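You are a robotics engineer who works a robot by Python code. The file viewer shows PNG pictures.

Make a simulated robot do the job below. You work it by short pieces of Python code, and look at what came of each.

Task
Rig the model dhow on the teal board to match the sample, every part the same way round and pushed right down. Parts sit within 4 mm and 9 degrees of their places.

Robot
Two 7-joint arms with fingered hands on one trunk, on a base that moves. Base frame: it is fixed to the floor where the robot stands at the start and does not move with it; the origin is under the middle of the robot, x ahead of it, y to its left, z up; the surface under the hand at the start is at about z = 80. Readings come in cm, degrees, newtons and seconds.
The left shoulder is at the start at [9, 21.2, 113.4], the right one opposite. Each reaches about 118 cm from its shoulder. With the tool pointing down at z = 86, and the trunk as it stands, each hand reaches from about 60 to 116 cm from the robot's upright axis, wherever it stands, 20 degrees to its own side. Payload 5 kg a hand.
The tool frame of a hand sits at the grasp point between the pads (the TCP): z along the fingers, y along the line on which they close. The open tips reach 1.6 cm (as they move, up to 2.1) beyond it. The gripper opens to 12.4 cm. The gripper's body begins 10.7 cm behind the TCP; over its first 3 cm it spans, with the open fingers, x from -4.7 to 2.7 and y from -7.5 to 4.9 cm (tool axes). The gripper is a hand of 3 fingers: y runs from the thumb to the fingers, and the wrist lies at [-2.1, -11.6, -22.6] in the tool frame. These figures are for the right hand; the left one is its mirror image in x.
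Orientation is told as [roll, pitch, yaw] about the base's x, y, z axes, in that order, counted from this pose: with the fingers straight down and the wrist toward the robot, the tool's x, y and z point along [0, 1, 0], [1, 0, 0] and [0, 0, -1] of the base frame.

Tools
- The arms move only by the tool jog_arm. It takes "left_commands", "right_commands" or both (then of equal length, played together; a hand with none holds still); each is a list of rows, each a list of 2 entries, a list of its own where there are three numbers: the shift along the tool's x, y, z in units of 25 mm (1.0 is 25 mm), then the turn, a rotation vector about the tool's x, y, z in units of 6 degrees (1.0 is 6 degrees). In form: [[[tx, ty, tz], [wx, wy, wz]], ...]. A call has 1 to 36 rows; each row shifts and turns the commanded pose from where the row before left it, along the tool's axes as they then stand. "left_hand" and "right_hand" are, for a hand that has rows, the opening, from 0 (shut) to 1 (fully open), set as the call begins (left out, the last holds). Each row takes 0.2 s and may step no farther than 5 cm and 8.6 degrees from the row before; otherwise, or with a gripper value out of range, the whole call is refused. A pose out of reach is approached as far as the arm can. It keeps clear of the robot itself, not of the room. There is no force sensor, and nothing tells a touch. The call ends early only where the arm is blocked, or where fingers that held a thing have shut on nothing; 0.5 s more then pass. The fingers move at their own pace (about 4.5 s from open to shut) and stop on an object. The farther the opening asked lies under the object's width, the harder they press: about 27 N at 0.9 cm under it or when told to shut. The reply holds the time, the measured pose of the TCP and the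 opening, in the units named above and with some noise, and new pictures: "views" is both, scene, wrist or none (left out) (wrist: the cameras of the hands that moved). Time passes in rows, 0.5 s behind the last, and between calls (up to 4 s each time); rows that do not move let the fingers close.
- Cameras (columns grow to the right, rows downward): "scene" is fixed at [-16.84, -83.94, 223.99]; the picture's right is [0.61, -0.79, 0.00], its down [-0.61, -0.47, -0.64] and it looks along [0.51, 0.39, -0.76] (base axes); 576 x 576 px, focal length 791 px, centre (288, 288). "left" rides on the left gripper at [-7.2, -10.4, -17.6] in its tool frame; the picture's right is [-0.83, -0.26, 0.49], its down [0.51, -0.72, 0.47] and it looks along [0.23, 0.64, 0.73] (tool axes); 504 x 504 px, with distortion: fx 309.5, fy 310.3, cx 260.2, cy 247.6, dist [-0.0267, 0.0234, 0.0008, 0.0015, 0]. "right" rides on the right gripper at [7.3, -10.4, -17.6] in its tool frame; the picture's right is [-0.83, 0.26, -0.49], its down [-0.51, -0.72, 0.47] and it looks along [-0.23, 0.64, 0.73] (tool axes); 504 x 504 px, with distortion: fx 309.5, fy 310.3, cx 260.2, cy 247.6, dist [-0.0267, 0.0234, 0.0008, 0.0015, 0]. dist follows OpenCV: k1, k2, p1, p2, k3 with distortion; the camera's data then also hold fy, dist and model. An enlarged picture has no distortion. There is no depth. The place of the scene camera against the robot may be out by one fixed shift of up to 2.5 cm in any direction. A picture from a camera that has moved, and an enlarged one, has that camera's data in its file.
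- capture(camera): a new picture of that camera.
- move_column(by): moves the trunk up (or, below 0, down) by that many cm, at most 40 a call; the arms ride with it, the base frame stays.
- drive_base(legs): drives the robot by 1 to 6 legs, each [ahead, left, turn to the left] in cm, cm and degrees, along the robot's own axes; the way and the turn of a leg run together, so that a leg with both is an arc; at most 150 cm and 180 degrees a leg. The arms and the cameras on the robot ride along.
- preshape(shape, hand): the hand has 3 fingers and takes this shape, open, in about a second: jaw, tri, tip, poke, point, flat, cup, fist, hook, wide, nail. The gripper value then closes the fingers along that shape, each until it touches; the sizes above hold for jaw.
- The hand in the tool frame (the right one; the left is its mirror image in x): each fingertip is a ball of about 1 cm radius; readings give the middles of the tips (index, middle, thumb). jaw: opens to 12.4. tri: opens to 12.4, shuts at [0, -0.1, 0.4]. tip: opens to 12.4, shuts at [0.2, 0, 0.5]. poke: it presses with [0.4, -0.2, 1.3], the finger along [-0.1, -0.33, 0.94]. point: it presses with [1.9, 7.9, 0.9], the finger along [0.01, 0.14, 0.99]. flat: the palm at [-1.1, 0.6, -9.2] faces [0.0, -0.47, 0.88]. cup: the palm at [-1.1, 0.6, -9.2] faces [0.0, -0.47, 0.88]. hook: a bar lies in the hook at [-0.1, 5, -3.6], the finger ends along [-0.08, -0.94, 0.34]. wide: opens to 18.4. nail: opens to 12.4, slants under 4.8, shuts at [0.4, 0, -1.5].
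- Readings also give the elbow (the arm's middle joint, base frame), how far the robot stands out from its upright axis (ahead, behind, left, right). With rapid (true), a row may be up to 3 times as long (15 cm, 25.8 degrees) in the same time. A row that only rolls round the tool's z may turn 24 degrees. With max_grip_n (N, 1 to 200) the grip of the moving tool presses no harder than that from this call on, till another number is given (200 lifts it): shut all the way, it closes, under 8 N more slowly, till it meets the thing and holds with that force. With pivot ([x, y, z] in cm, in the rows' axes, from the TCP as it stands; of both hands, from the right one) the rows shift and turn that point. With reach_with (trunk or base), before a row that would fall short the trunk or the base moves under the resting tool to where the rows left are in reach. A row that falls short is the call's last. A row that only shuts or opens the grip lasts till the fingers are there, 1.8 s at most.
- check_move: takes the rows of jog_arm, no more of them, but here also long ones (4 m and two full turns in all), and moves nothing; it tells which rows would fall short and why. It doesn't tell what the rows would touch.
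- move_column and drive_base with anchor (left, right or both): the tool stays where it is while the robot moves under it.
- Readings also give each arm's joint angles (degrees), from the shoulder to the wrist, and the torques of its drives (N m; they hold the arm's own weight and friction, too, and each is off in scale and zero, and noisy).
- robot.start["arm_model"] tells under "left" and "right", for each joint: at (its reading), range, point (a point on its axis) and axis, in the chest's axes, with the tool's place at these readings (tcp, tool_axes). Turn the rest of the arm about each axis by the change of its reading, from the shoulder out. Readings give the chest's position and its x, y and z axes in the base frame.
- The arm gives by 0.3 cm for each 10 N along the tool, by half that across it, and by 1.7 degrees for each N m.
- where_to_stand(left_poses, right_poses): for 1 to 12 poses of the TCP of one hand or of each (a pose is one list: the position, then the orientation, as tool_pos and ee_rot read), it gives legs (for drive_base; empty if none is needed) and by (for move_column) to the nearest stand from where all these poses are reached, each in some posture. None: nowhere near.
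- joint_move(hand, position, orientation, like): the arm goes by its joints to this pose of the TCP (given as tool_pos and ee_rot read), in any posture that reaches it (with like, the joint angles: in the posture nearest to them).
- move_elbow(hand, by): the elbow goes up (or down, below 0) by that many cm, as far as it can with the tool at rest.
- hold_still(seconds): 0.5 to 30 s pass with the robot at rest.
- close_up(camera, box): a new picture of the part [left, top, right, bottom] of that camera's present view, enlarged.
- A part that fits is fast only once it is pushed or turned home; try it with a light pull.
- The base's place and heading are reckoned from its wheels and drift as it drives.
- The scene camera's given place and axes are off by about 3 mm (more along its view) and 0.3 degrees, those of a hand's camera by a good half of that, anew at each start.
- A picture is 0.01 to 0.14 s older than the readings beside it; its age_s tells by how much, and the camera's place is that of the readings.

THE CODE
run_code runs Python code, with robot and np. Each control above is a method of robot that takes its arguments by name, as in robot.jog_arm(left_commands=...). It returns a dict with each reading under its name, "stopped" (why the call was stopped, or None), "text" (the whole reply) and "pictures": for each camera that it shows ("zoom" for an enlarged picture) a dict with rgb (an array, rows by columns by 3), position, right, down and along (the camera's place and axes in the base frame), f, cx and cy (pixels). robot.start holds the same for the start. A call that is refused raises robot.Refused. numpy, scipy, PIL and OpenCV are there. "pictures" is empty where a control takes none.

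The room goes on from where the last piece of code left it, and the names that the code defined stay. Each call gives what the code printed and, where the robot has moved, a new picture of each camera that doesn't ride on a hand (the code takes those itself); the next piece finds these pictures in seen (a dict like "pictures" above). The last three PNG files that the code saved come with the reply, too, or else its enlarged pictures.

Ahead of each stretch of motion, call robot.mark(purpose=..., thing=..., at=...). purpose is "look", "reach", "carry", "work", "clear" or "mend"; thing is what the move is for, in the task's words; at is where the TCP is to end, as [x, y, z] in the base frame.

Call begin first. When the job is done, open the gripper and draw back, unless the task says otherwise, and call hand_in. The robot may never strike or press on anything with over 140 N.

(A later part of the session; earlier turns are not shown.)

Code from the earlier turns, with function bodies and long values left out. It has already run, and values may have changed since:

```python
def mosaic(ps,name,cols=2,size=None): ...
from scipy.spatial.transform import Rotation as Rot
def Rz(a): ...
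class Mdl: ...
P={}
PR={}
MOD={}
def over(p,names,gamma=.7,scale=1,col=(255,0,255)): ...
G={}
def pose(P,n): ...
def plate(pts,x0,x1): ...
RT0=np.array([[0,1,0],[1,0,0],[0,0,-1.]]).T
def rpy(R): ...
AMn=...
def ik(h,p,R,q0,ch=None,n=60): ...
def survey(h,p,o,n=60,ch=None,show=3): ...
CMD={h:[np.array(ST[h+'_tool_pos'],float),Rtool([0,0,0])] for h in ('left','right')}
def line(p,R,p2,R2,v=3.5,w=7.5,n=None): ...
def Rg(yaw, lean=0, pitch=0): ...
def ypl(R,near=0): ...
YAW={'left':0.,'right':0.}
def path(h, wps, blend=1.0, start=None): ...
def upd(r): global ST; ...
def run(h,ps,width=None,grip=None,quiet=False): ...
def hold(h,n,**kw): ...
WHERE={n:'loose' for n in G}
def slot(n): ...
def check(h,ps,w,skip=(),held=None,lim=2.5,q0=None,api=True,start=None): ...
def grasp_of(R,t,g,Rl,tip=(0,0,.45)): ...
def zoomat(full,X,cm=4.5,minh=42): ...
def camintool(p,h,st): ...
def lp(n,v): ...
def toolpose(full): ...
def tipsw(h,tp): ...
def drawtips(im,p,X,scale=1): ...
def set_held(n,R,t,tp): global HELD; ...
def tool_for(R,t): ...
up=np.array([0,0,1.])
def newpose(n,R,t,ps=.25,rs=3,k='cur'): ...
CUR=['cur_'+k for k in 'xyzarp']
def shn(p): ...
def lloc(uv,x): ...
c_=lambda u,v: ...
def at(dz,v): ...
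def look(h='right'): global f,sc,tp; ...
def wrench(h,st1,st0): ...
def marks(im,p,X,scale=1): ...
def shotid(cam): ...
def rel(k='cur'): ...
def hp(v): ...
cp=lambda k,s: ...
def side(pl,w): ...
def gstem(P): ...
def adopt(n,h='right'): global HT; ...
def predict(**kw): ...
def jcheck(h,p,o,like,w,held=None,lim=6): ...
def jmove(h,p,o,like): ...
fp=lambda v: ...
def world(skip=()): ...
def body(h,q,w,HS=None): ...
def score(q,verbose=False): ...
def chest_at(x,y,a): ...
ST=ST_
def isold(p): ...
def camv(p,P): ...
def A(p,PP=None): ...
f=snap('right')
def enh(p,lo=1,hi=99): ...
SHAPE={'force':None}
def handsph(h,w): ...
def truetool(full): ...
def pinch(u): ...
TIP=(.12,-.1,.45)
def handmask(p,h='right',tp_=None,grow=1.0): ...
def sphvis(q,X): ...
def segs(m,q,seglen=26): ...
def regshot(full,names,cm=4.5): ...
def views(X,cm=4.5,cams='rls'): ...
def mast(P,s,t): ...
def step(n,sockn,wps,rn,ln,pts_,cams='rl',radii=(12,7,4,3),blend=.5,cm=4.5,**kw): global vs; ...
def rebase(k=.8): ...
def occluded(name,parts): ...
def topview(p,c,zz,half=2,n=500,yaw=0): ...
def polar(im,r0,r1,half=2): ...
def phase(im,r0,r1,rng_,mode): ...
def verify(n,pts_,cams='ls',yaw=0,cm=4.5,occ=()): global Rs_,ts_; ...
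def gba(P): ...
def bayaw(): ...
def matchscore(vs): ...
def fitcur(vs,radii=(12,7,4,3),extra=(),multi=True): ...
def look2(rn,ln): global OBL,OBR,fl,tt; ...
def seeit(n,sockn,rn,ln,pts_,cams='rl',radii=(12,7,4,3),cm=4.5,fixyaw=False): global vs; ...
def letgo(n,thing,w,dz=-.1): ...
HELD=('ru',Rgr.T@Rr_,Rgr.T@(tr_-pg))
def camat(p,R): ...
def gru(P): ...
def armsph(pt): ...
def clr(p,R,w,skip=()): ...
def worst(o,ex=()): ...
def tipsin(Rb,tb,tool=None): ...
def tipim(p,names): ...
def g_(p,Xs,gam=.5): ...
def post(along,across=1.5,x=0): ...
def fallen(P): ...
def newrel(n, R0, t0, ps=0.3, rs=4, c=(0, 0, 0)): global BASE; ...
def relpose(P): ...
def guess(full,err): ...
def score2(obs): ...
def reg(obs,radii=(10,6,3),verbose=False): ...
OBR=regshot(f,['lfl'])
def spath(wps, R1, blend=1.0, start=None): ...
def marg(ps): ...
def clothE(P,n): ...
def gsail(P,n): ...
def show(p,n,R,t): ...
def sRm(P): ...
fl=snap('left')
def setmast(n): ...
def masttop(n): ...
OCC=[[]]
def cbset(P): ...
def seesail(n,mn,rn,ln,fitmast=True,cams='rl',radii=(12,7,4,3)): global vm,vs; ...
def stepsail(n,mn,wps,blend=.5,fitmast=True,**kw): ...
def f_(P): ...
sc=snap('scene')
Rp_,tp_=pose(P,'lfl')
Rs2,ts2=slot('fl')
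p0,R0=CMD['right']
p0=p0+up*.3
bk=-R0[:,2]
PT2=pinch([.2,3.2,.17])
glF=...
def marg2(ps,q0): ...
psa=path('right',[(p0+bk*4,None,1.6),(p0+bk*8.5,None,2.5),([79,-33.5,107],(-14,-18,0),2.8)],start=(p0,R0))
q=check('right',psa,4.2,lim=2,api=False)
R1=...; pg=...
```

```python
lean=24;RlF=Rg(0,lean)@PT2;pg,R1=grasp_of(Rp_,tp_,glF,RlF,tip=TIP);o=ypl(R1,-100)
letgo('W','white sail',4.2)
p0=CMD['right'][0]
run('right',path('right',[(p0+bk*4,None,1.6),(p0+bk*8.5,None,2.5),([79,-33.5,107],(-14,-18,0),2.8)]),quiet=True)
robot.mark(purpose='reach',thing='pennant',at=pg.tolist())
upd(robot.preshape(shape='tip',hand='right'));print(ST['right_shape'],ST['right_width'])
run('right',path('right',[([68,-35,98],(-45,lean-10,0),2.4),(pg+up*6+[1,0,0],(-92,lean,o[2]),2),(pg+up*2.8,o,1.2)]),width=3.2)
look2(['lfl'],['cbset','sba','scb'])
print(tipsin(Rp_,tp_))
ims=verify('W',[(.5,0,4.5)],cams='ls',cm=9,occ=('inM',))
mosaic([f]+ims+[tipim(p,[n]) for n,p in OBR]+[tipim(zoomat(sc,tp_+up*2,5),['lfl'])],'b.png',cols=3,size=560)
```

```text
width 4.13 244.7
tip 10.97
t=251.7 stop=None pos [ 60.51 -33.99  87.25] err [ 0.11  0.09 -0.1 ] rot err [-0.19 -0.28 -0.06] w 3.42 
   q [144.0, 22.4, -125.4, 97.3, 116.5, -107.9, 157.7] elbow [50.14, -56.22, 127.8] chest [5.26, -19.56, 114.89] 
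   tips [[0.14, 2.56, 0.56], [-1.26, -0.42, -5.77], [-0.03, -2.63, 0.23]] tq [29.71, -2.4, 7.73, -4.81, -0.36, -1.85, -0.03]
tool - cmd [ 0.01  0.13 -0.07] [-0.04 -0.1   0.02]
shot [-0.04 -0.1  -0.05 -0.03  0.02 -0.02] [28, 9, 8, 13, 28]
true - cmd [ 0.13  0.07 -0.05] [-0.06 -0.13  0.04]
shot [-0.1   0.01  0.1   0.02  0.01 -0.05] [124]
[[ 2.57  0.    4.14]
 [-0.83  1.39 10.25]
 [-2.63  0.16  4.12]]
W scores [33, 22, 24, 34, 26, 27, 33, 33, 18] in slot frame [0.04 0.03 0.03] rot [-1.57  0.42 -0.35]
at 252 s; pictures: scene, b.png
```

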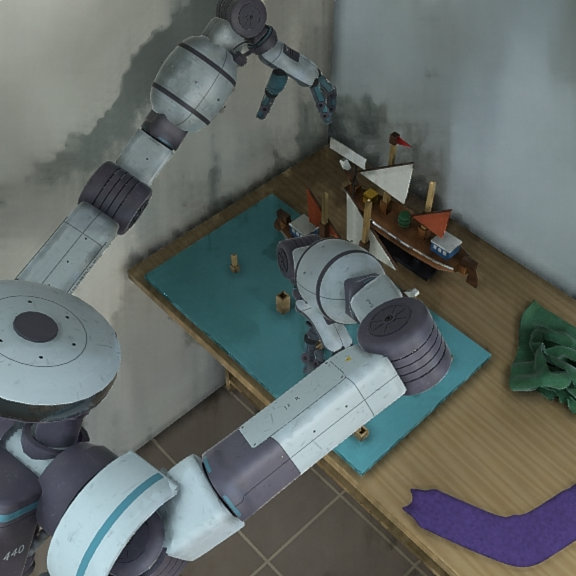

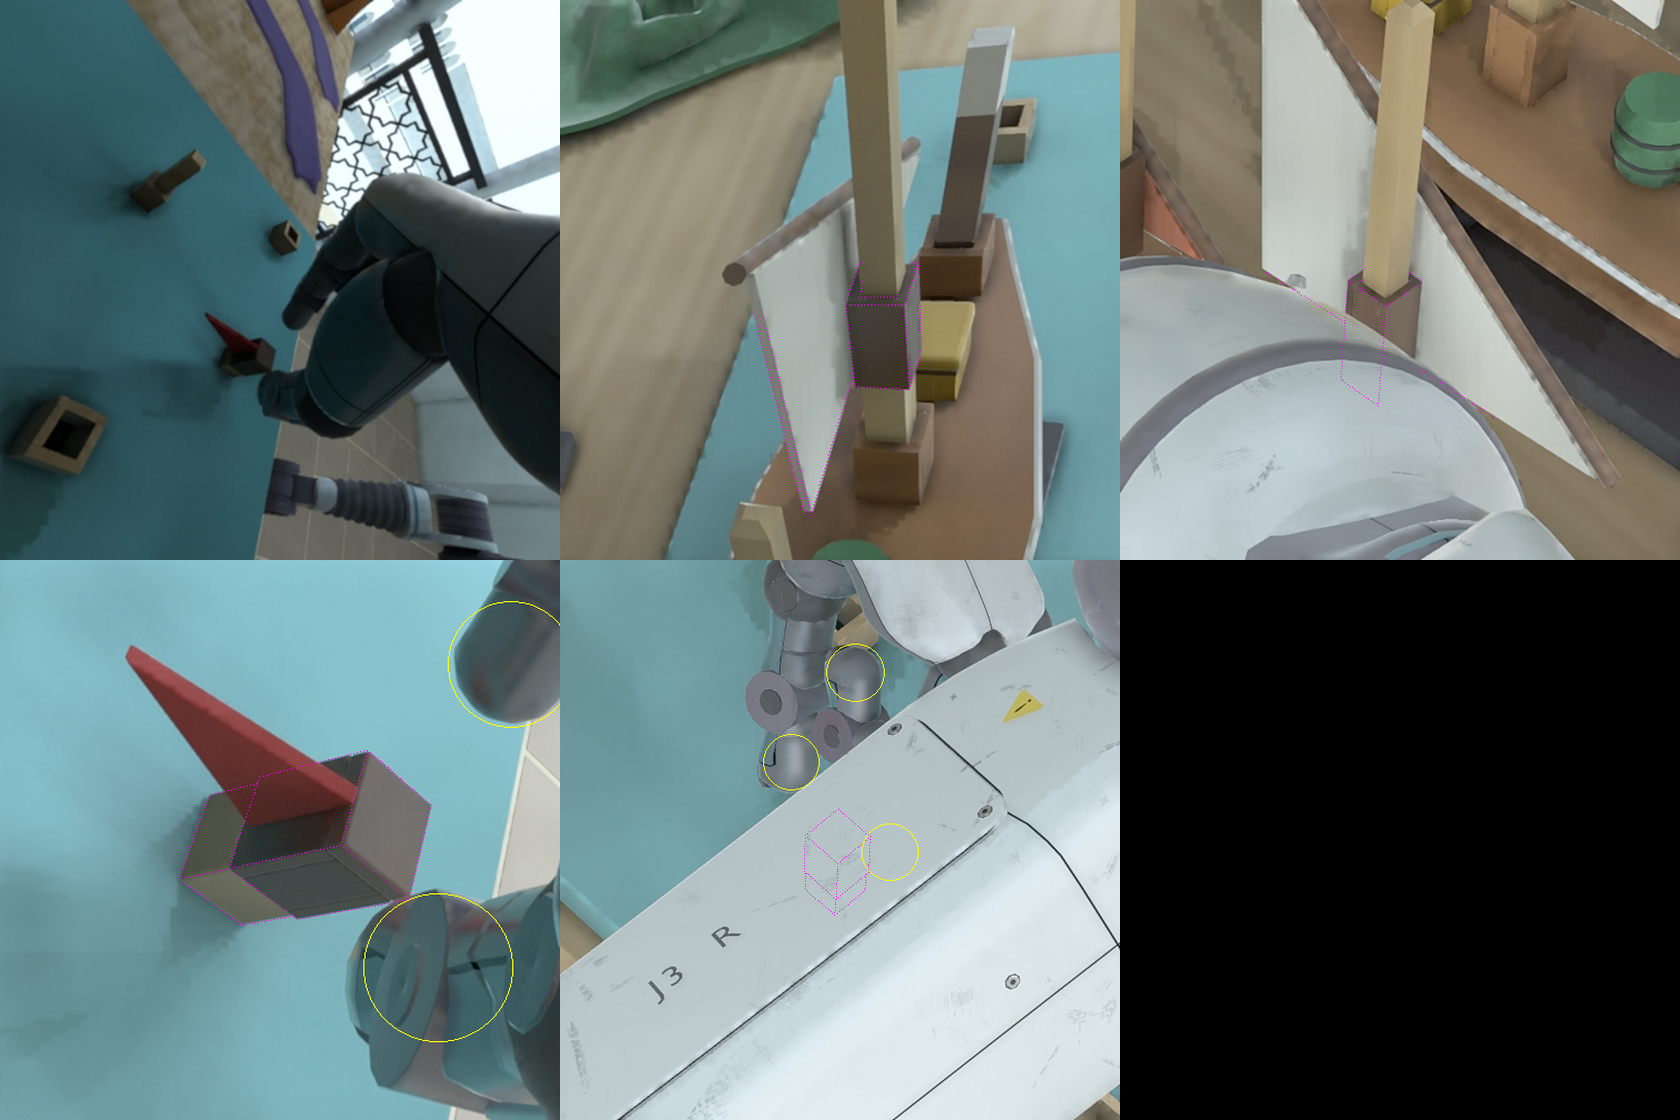

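```python
G['fl']=lambda P:Mdl().box(P['fw'],P['fw'],0,P['fh']).occ(plate([(.8,.3),(5.0,1.25),(5.0,1.45),(.8,2.35)],-.14,.14))
pq=pg+Rp_@np.array([0,-.05,0])
run('right',path('right',[(pq+up*1,None,1.3),(pq,None,.8)],blend=.6),quiet=True)
hold('right',1,width=0,grip=9)
look();guess(f,[.12,.07,-.05]);tt=truetool(f)
Rs_,ts_=Rp_,tp_;vs=views(tp_+up*1.2,3.2,cams='r');best=[]
for d in ([0,0,0],[.1,0,0],[-.1,0,0],[0,.1,0],[0,-.1,0]):
    newpose('fl',Rp_,tp_+d,ps=.1,rs=2);fitcur(vs,radii=(14,8,5,3),multi=False);best.append((matchscore(vs),{k:P[k] for k in CUR}))
P.update(max(best,key=lambda a:a[0])[1]);rel();print(tipsin(*pose(P,'cur')))
mosaic([tipim(p,['cur']) for p in vs],'a.png',cols=2,size=756)
adopt('fl');Rs_,ts_=slot('fl');ph,Rh,_=at(3.1,1);yh=ypl(Rh,-10);print(ph,yh)
p0=CMD['right'][0].copy()
ps=path('right',[(p0+up*2.6,None,.9),(p0+[2,-1,5],(-85,20,-3),2),([69,-35,99],(-38,18,-3),3),([79,-31,114.5],Rh,3),(ph+[-2.5,-.8,1],Rh,2),(ph,Rh,1.2)],blend=1.3)
q=check('right',ps,1.6,skip=('fl',),held=HELD,lim=6)
```

```text
t=254.8 stop=None pos [ 60.45 -33.9   84.54] err [ 0.09  0.17 -0.01] rot err [-0.07 -0.21  0.03] w 1.64 
   q [141.9, 22.2, -125.8, 97.1, 115.0, -106.4, 158.2] elbow [50.55, -56.37, 126.18] chest [5.25, -19.57, 114.89] 
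   tips [[0.31, 1.47, 0.56], [-1.19, -0.48, -6.28], [-0.01, -1.68, 0.37]] tq [28.91, -1.86, 8.12, -3.83, -0.25, -1.86, -0.02]
tool - cmd [-0.07  0.21  0.05] [-0.16 -0.24  0.02]
true - cmd [ 0.12  0.07 -0.05] [-0.16 -0.24  0.02]
scores [9] in slot frame [-0.08 -0.1   0.01] rot [-4.49  2.47  1.22]
scores [15] in slot frame [-0.07  0.18 -0.06] rot [1.54 2.64 0.55]
scores [8] in slot frame [-0.07 -0.16 -0.08] rot [-0.32  2.97 -0.92]
scores [10] in slot frame [-0.11 -0.07  0.02] rot [-4.44  0.35  0.17]
scores [15] in slot frame [-0.04  0.12 -0.11] rot [1.29 2.72 0.29]
in slot frame [-0.07  0.18 -0.06] rot [1.54 2.64 0.55]
[[ 1.51 -0.03  1.33]
 [-1.19  1.63  7.87]
 [-1.66 -0.11  1.25]]
[ 86.84 -27.34 116.26] [-11.83  25.37  -6.93]
25 rows; q end [ 159.   16. -117.   80.   77.  -87.   63.] margin 7 elbow [ 46.08 -50.56 139.62] 
 near: {('index', 'holders'): (1.03, 0), ('index', 'board'): (1.88, 0), ('middle', 'holders'): (4.52, 0), ('middle', 'board'): (5.65, 0), ('thumb', 'holders'): (0.85, 0), ('thumb', 'board'): (1.81, 0), ('cam', 'W'): (5.9, 0), ('cam', 'hull'): (5.89, 0), ('held', 'holders'): (0.22, 0), ('held', 'board'): (1.42, 0), ('index', 'M'): (2.09, 23), ('held', 'M'): (1.13, 24), ('middle', 'M'): (5.46, 24), ('thumb', 'M'): (1.81, 24), ('held', 'W'): (5.15, 24)}
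  every row is in reach
at 255 s; pictures: scene, a.png
```

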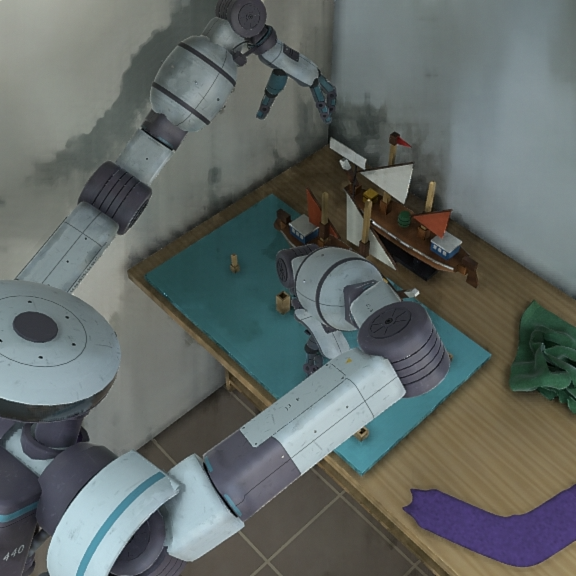

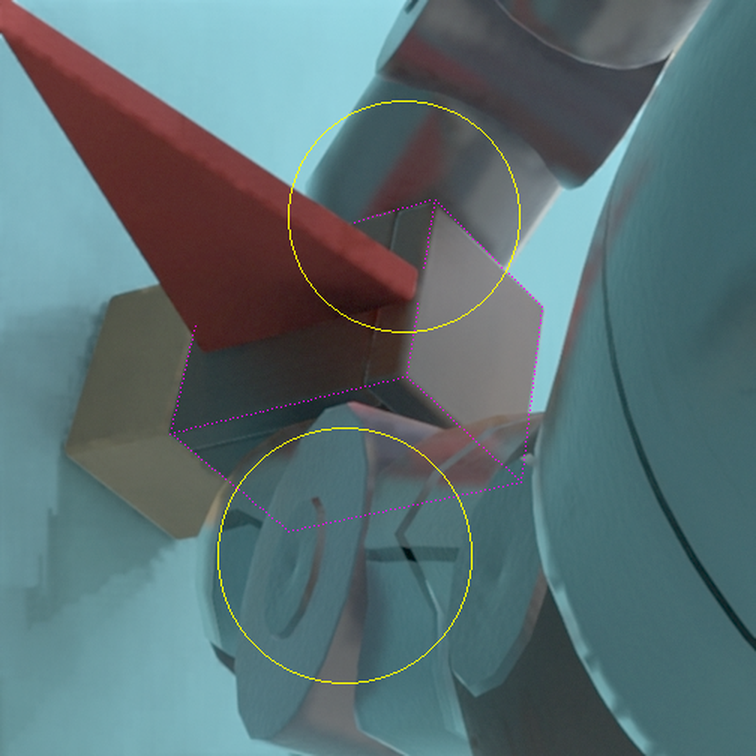

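```python
robot.mark(purpose='carry',thing='pennant',at=at(0,1)[0].tolist())
run('right',ps+[ps[-1]])
def stset(P):
    R,t=slot('st');m_=G['st'](P).tf(R@Rot.from_rotvec(np.radians([1.8,.4,-.33])).as_matrix(),t+R@np.array([-.05,.05,0]));m_.V=m_.V+MOD['stsock'](P).V;return m_
MOD['stset']=stset
P['M_tr']=-.3;P['M_tp']=.1
RN=['stset','stsock','main'];LN=['cbset','sba','scb']
seesail('fl','M',RN,LN,radii=(20,12,7,3))
mosaic([f,fl],'b.png',cols=2,size=756)
```

```text
t=260.3 stop=None pos [ 86.88 -27.3  116.3 ] err [0.04 0.04 0.04] rot err [ 0.19  0.09 -0.25] w 1.52 
   q [155.3, 16.7, -111.4, 79.3, 72.3, -90.4, 62.1] elbow [47.33, -51.01, 137.55] chest [5.12, -19.66, 114.93] 
   tips [[0.31, 1.47, 0.56], [-1.26, -0.28, -7.13], [-0.01, -1.68, 0.37]] tq [30.87, -0.13, 8.09, -9.03, -1.39, 0.35, 0.08]
tool - cmd [0.06 0.12 0.19] [ 0.23  0.09 -0.11]
shot [-0.04  0.13  0.14  0.11 -0.01 -0.02] [91, 91, 91, 46, 19]
true - cmd [-0.01 -0.03  0.05] [ 0.23  0.13 -0.21]
shot [-0.1   0.02  0.07  0.02  0.02 -0.04] [123]
expected in slot frame [ 0.07 -0.14  3.21] rot [-0.06  0.28 -0.24]
scores [31, 26, 33, 31, 25, 18, 27, 26, 22] in slot frame [ 0.1  -0.04  3.23] rot [-0.12 -2.22  0.31]
n 78 med 0.49 M_ta=-0.10(0.39) M_tp=0.17(0.01) M_tr=-0.77(0.02)
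joint in slot frame [ 0.12 -0.13  3.19] rot [ 0.24 -1.98  0.31]
mast top [ 0.07  0.27 23.51] [np.float64(-0.73), np.float64(0.18), np.float64(-0.19)]
at 260 s; pictures: scene, a.png, b.png
```

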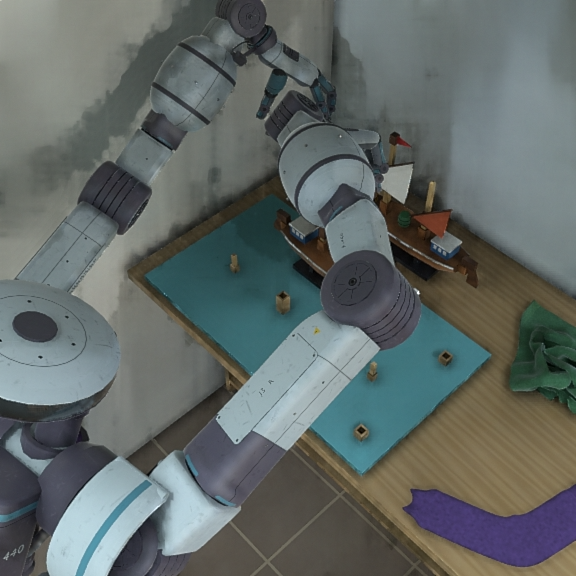

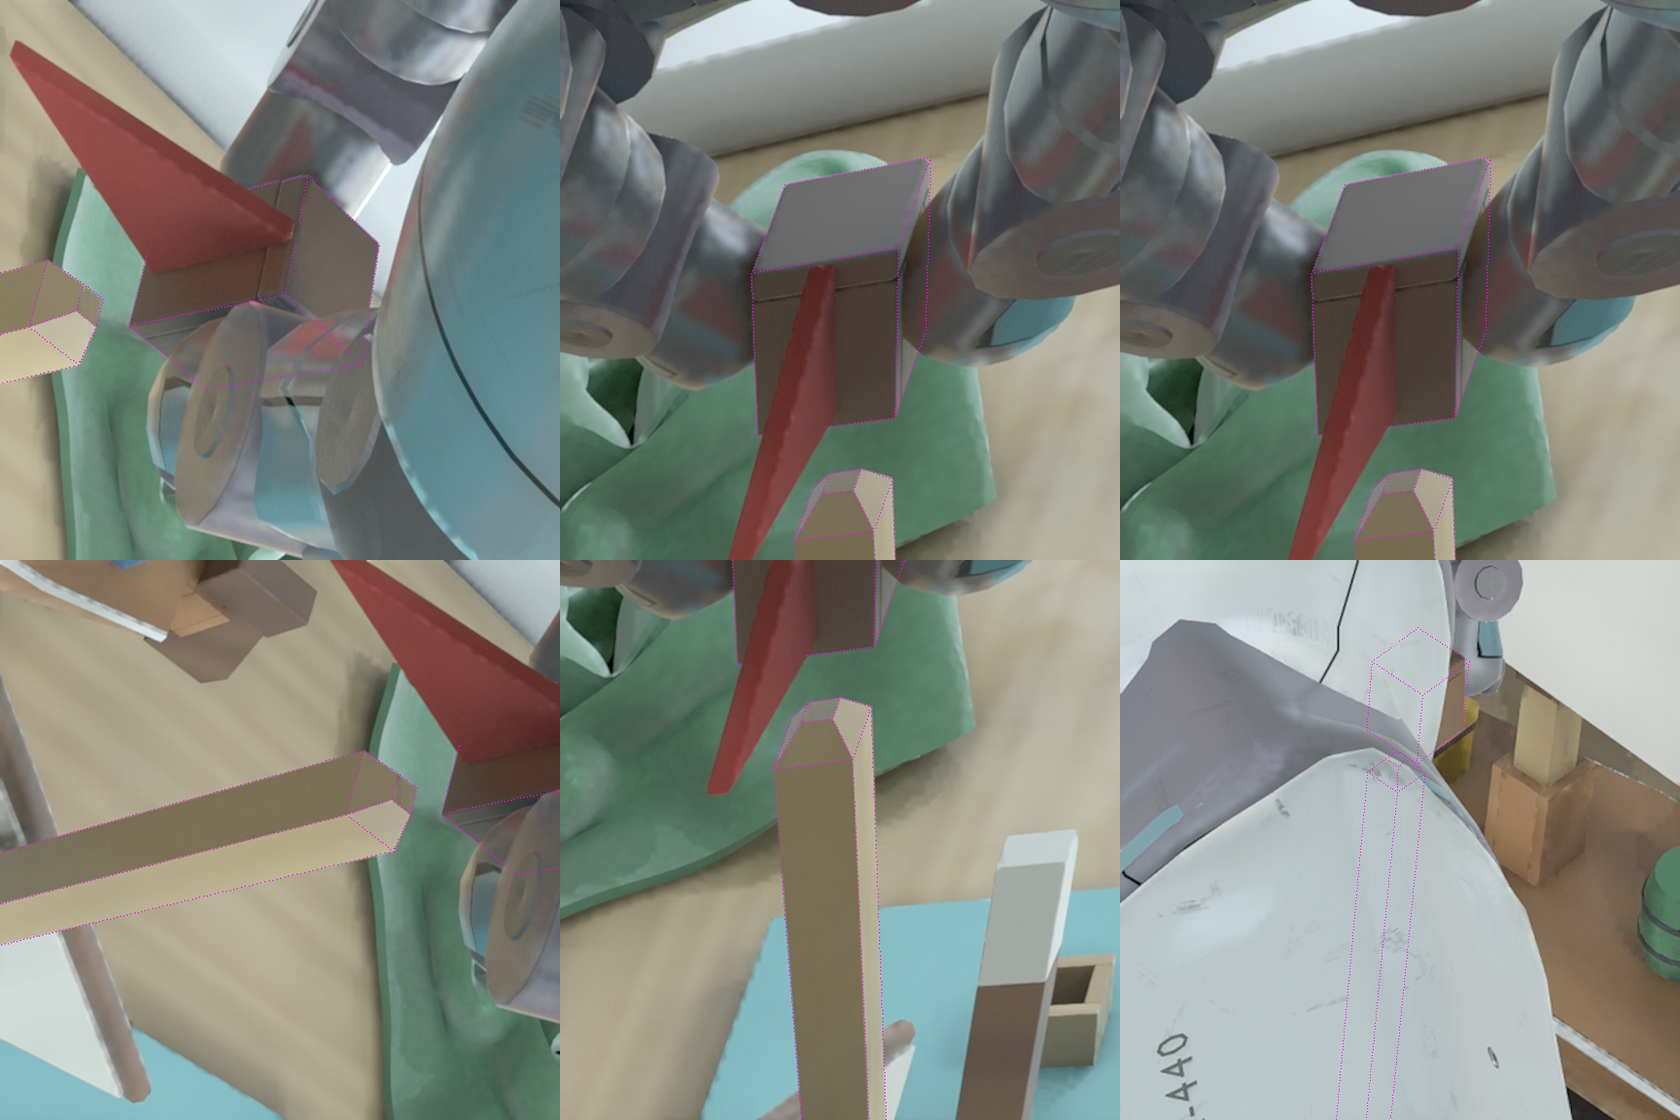

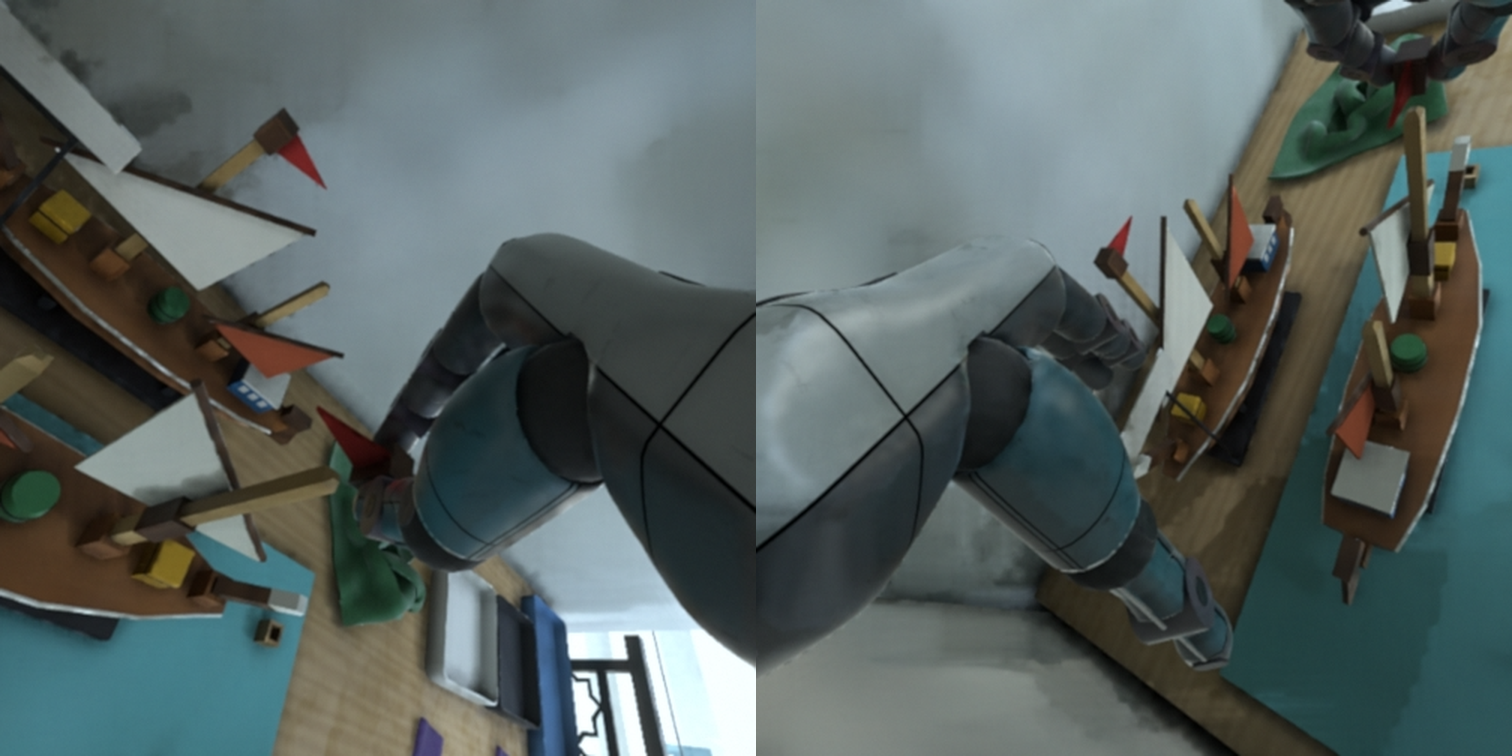

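```python
Rs0,ts0=slot('fl');Rs_=Rs0.copy();ts_=ts0+Rs0@np.array([.06,.22,0])
R_,t_=pose(P,'cur');newpose('fl',R_,t_+Rs0@np.array([0,.03,.02]))
stepsail('fl','M',[(2.4,.45),(.9,.4)])
```

```text
t=261.9 stop=None pos [ 86.9  -27.06 113.97] err [ 0.01 -0.04  0.02] rot err [ 0.1  -0.47  0.22] w 1.52 
   q [153.6, 16.5, -111.4, 79.2, 72.1, -90.4, 62.3] elbow [47.89, -51.3, 136.06] chest [5.09, -19.65, 114.93] 
   tips [[0.31, 1.47, 0.56], [-1.26, -0.28, -7.13], [-0.01, -1.68, 0.37]] tq [31.27, 0.78, 8.63, -8.44, -1.33, 0.39, 0.01]
force [ 0.54  0.14 -0.45]
tool - cmd [-0.02  0.03  0.16] [-0.07 -0.42  0.14]
shot [ 0.03  0.08  0.2   0.01 -0.01 -0.07] [91, 75, 91, 91, 79]
true - cmd [ 0.03 -0.16  0.06] [-0.05 -0.46  0.1 ]
shot [-0.1   0.02  0.08  0.02  0.02 -0.05] [123]
expected in slot frame [ 0.08 -0.12  0.92] rot [-0.13 -0.62  0.31]
scores [38, 29, 38, 38, 23, 27, 31, 30, 22] in slot frame [ 0.05 -0.13  0.93] rot [-0.7  -0.82  0.37]
n 45 med 0.44 M_ta=0.04(0.43) M_tp=0.37(0.03) M_tr=-0.22(0.06)
joint in slot frame [ 0.05 -0.15  0.92] rot [-0.62 -0.74  0.4 ]
mast top [ 0.15  0.06 23.51] [np.float64(-0.16), np.float64(0.4), np.float64(0.02)]
at 262 s; pictures: scene, a.png
```

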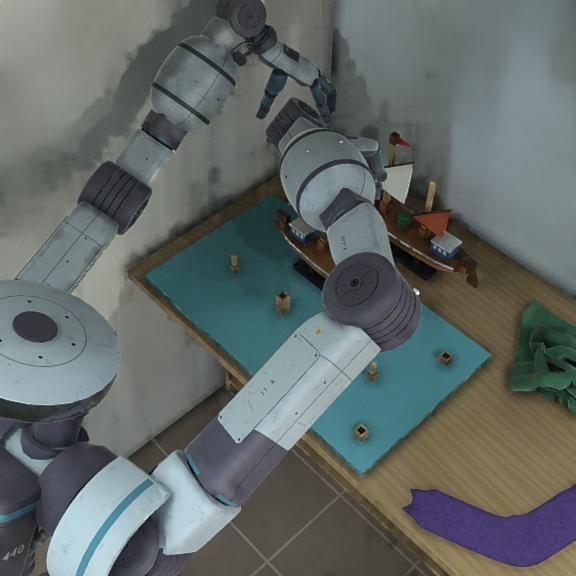

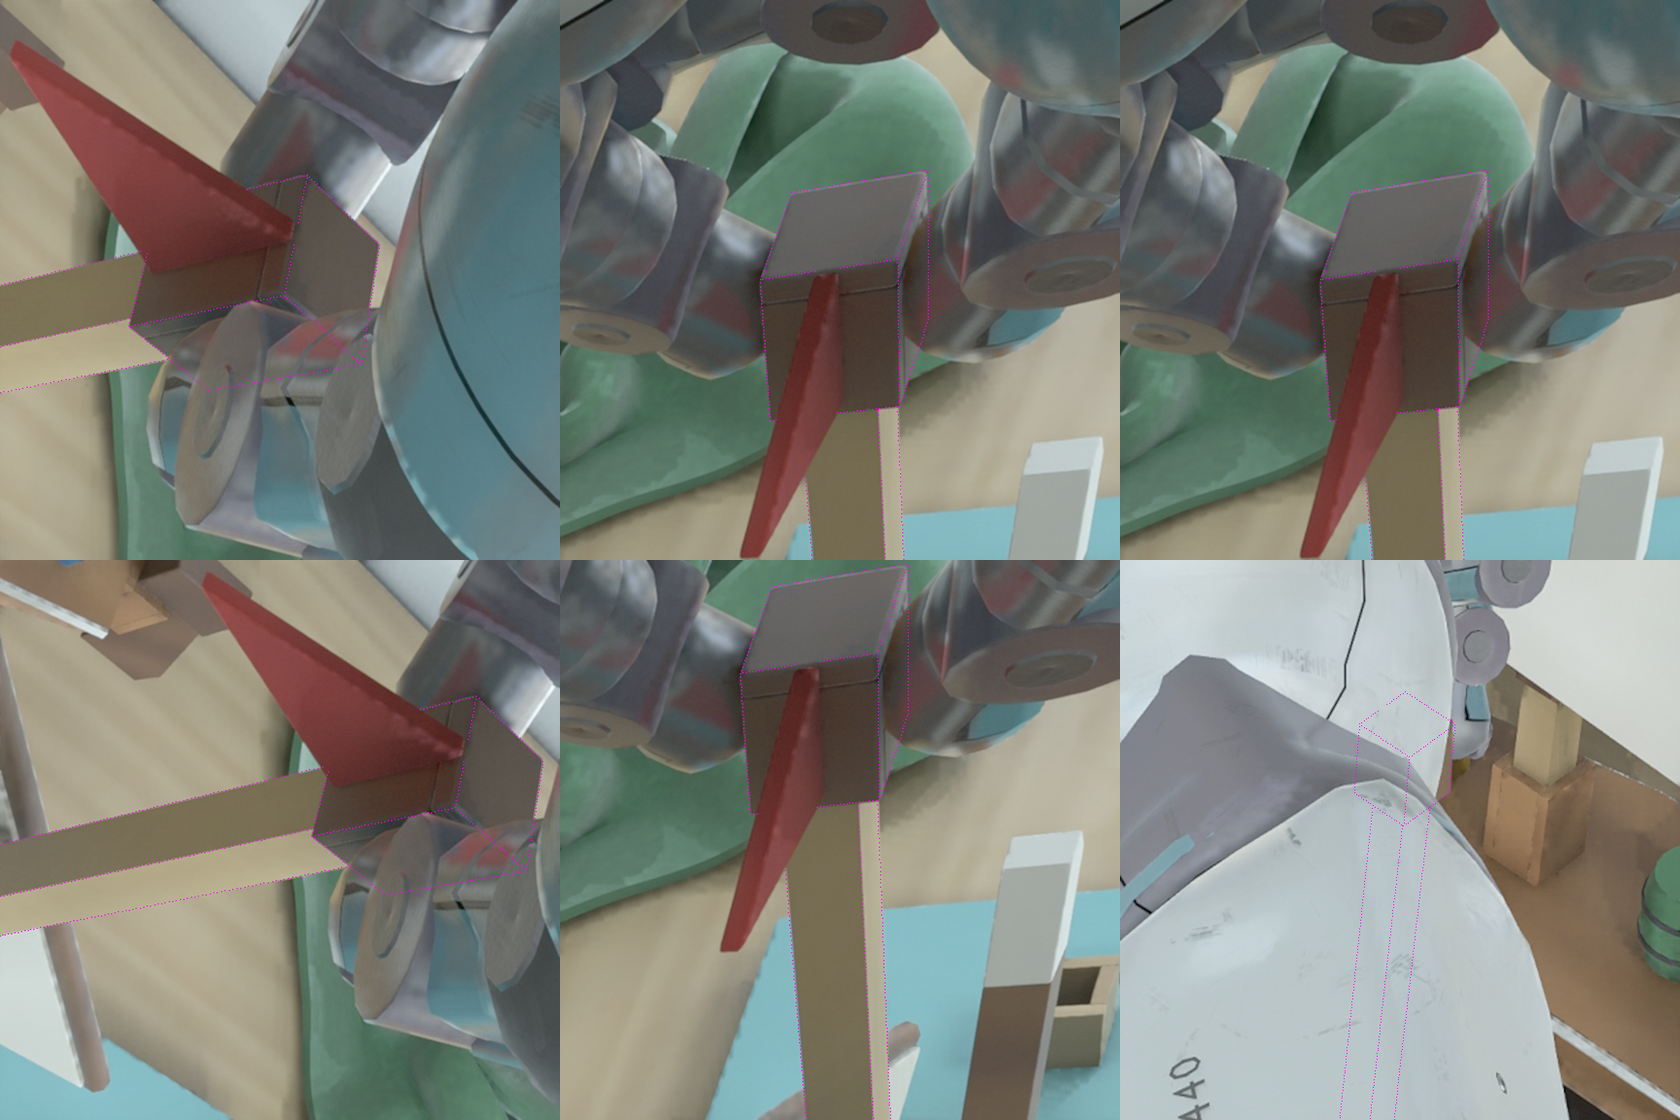

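```python
ts_=ts0+Rs0@np.array([-.3,-.37,0]);Rs_=Rs0@Rot.from_rotvec(np.radians([.6,-.6,0])).as_matrix()
robot.mark(purpose='work',thing='pennant',at=at(0,1)[0].tolist())
P['M_tr']=.9;P['M_tp']=-.7
stepsail('fl','M',[(.25,.3),(-.35,.3)])
```

```text
t=263.5 stop=None pos [ 86.35 -27.47 113.01] err [-0.06 -0.04  0.33] rot err [-0.19 -0.31 -0.02] w 1.53 
   q [153.1, 17.7, -111.0, 80.9, 72.0, -90.4, 63.8] elbow [48.0, -52.3, 135.86] chest [5.04, -19.75, 114.94] 
   tips [[0.31, 1.47, 0.56], [-1.26, -0.28, -7.13], [-0.01, -1.68, 0.37]] tq [28.31, -0.5, 7.89, -7.5, -0.85, 0.11, 0.02]
force [ 1.18 -0.18  3.08]
tool - cmd [-0.1  -0.09  0.29] [-0.1  -0.33 -0.03]
shot [ 0.07 -0.02  0.06 -0.01 -0.02  0.03] [92, 42, 38, 92, 91]
true - cmd [-0.05 -0.17  0.33] [-0.13 -0.32 -0.01]
shot [ 0.05  0.02  0.05  0.09 -0.05 -0.03] [125]
expected in slot frame [-0.07 -0.03 -0.07] rot [-0.11  0.14 -0.1 ]
scores [34, 30, 33, 36, 25, 24, 28, 35, 22] in slot frame [ 0.01 -0.09 -0.11] rot [2.02 0.15 0.27]
n 41 med 0.22 M_ta=-0.06(0.42) M_tp=-0.71(0.03) M_tr=1.50(0.06)
joint in slot frame [-0.02 -0.04 -0.06] rot [ 1.54  0.   -0.12]
mast top [-0.3  -0.5  23.51] [np.float64(1.32), np.float64(-0.79), np.float64(-0.02)]
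at 264 s; pictures: scene, a.png
```

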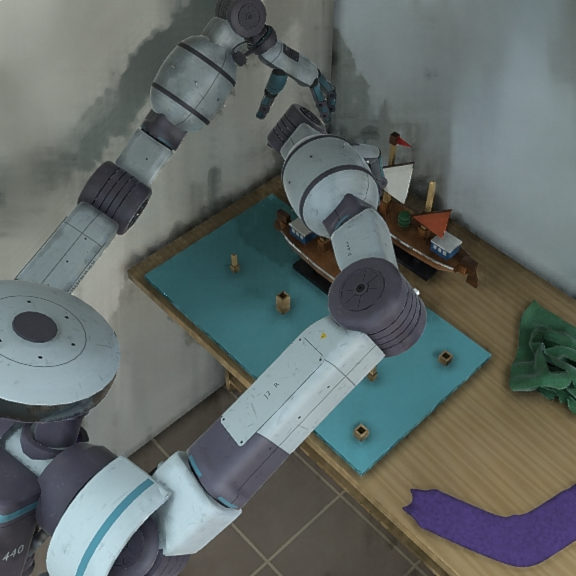

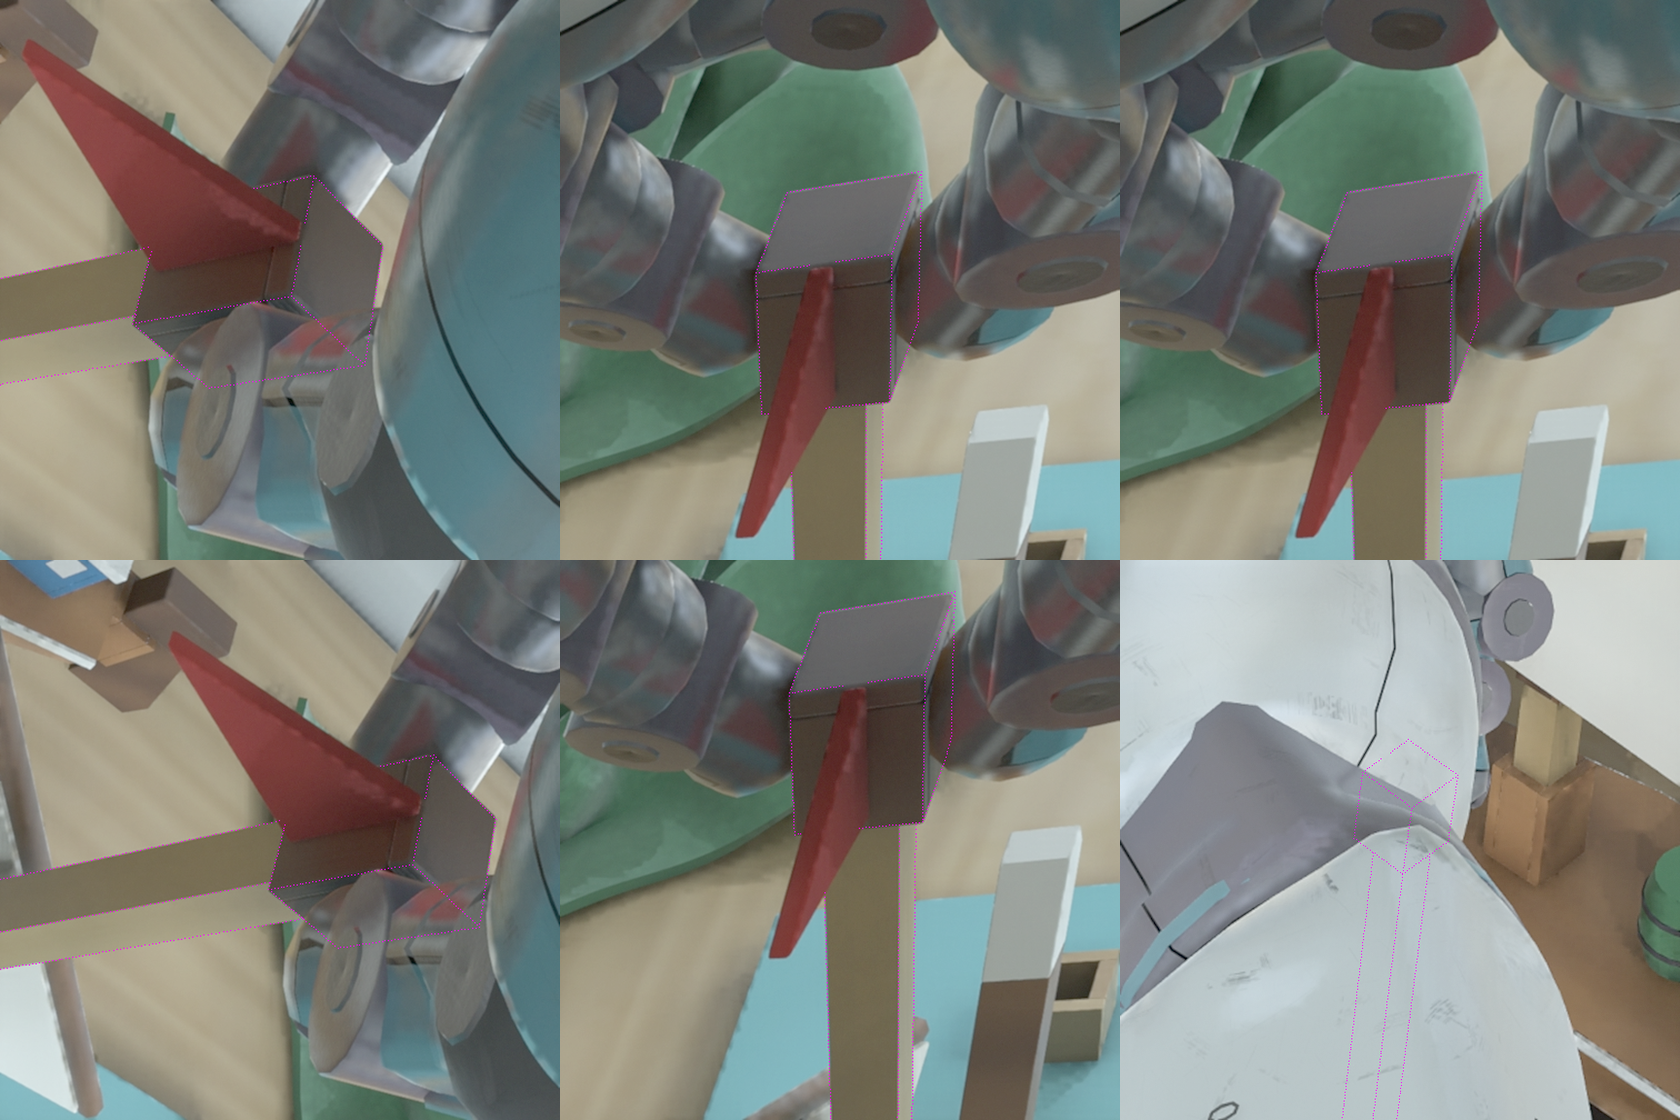

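```python
p0,R0=CMD['right'];p0=p0.copy();pe=np.array([76,-51,116.])
robot.mark(purpose='clear',thing='pennant',at=pe.tolist())
p1=p0+Rs0@np.array([.28,.36,0])+up*.24
ps=path('right',[(p1+up*4,None,1.5),([82,-34,119],(-11,16,-3),2.6),(pe,(-10,0,0),3.2)],start=(p1,R0));WHERE['fl']='set'
check('right',ps,4.5,lim=4,api=False)
run('right',[((p0+p1)/2,R0),(p1,R0)],quiet=True)
hold('right',1,width=4.5,quiet=True);print(ST['right_width'])
run('right',ps,width=12.4)
Rs_,ts_=Rs0,ts0
look2(['stset','cbset','mizo'],['cbset','sba','scb'])
mosaic([f,fl],'b.png',cols=2,size=756)
```

```text
13 rows; q end [ 157.   57. -104.  102.   81.  -79.   55.] margin 12 elbow [ 31.2  -79.15 129.26] 
 near: {('index', 'M'): (1.76, 0), ('index', 'fl'): (1.38, 0), ('middle', 'M'): (2.85, 0), ('middle', 'fl'): (2.4, 0), ('thumb', 'M'): (1.79, 0), ('thumb', 'fl'): (1.46, 0)}
4.65
t=269.1 stop=None pos [ 75.8  -50.87 116.02] err [-0.2   0.13  0.02] rot err [ 0.05 -0.31  0.  ] w 11.1 
   q [151.4, 57.7, -95.9, 102.7, 78.1, -82.3, 54.9] elbow [31.96, -79.27, 127.01] chest [5.08, -19.79, 114.91] 
   tips [[-0.06, 7.06, 0.31], [-1.19, -0.45, -5.64], [0.01, -7.22, 0.24]] tq [22.15, -10.5, 10.29, -5.21, -0.91, 1.37, 0.08]
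tool - cmd [-0.05  0.26  0.02] [ 0.16 -0.2  -0.11]
shot [ 0.09  0.12 -0.01  0.09 -0.05  0.03] [47, 47, 47, 16, 8]
true - cmd [-0.17  0.11  0.02] [ 0.09 -0.13 -0.16]
shot [ 0.02  0.05 -0.    0.03 -0.01 -0.03] [125]
at 270 s; pictures: scene, b.png
```

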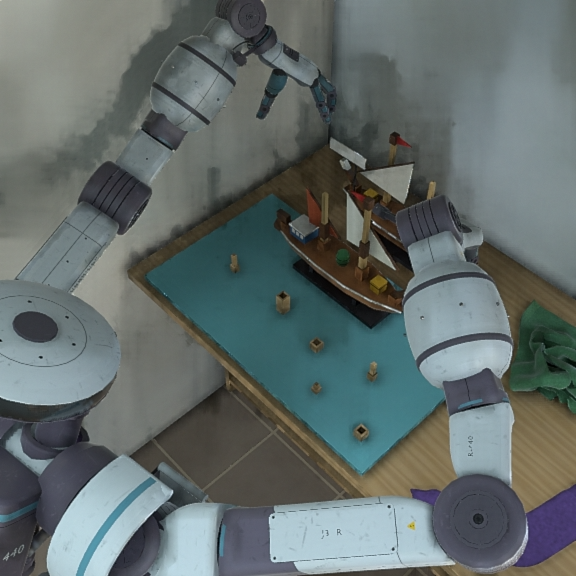

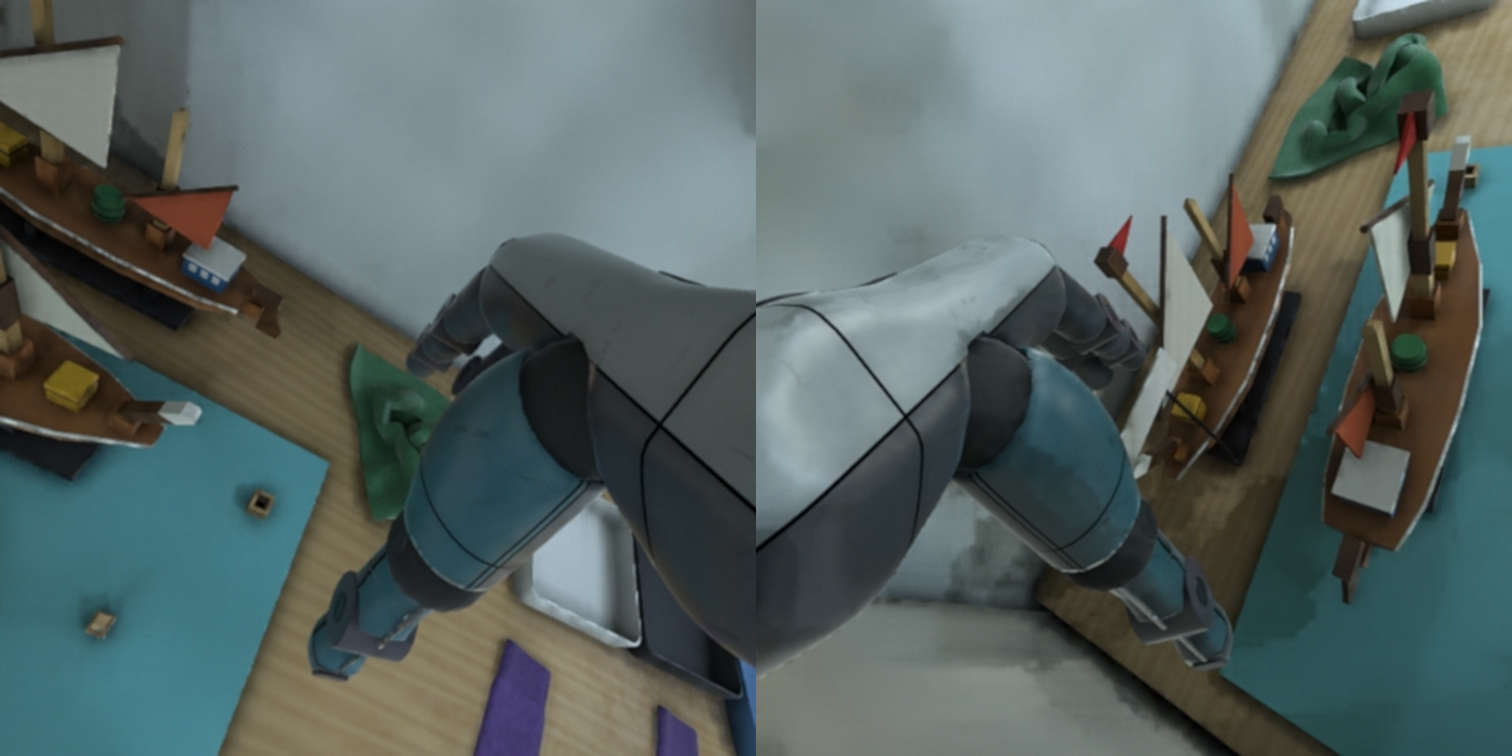

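```python
def verify2(n,pts_,cams='ls',yaw=0,cm=4.5,occ=(),pxy=.2):
    global Rs_,ts_
    Rs_,ts_=slot(n);Rs_=Rs_@Rz(yaw);newpose(n,Rs_,ts_,ps=.3,rs=2);PR['cur_x']=(PR['cur_x'][0],pxy);PR['cur_y']=(PR['cur_y'][0],pxy)
    if n=='ba': PR['cur_a']=(P['cur_a'],.05)
    V=sum([(MOD[o](P) if o in MOD and o not in G else G[o](P).tf(*slot(o))).V for o in occ],[])
    def f_(P):
        m_=G[n](P).tf(*pose(P,'cur'));m_.V=m_.V+V;return m_
    MOD['cur']=f_
    v=sum([views(Rs_@np.array(x,float)+ts_,cm,cams=cams) for x in pts_],[]);print(n,end=' ');fitcur(v,(14,9,6,3),multi=n!='ba');return [over(p,['cur'],gamma=.6) for p in v]
OCC[0]=[];I={}
I['fl']=verify2('fl',[(0,1,1)],cm=3.5)
I['M']=verify2('M',[(0,0,6),(0,0,18)],cm=5,occ=('main','W','fl'),pxy=.04)
I['W']=verify2('W',[(.5,0,4)],cm=7,occ=('M',))
I['m']=verify2('m',[(0,0,14),(0,0,5)],cm=4.5,occ=('mizo','R'),pxy=.04)
I['R']=verify2('R',[(.5,2,3.5)],cm=6,occ=('m',))
I['st']=verify2('st',[(0,-2,4)],cams='lr',occ=('stsock','M','W'),cm=5.5)
I['cb']=verify2('cb',[(0,0,1.5)],occ=('R',))
I['ru']=verify2('ru',[(0,1.5,0)],occ=('rusock',))
I['cr']=verify2('cr',[(0,0,1.3)],cams='rs',cm=3.5)
I['ba']=verify2('ba',[(0,0,1.5)],cm=3.5,occ=('m',))
mosaic(I['fl']+I['W']+I['M'][:2]+I['R']+[I['m'][1]],'a.png',cols=3,size=540)
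mosaic(I['st']+I['cr']+I['ba']+[I['cb'][1]]+I['ru'],'b.png',cols=3,size=540)
```

```text
fl scores [33, 7, 7, 12, 8, 32, 33, 31, 31] in slot frame [0.01 0.14 0.05] rot [-1.31  0.29  0.13]
M scores [25, 13, 13, 19, 18, 17, 26, 25, 17] in slot frame [-0.    0.03 -0.12] rot [-0.3   0.18 -0.22]
W scores [47, 32, 32, 31, 26, 32, 46, 46, 30] in slot frame [0.01 0.02 0.04] rot [-1.12  0.76  0.15]
m scores [48, 19, 19, 18, 15, 42, 48, 48, 18] in slot frame [-0.03  0.    0.05] rot [-1.37  0.16 -0.35]
R scores [52, 31, 34, 36, 27, 44, 53, 53, 30] in slot frame [-0.01  0.03  0.06] rot [-2.24  0.39  1.  ]
st scores [85, 47, 85, 85, 53, 49, 77, 83, 44] in slot frame [-0.06  0.05  0.03] rot [ 1.73  0.4  -0.23]
cb scores [71, 49, 51, 60, 51, 38, 71, 71, 41] in slot frame [-0.05  0.    0.05] rot [-0.09 -0.08 -0.34]
ru scores [51, 20, 51, 50, 21, 48, 51, 51, 49] in slot frame [-0.05  0.    0.11] rot [-1.75  0.01  0.28]
cr scores [75, 75, 74, 74, 74, 74, 74, 74, 74] in slot frame [ 0.05 -0.03 -0.01] rot [-0.13  0.1   0.4 ]
ba scores [105] in slot frame [ 0.04 -0.04  0.05] rot [-0.09  0.04  0.  ]
at 280 s; pictures: a.png, b.png
```

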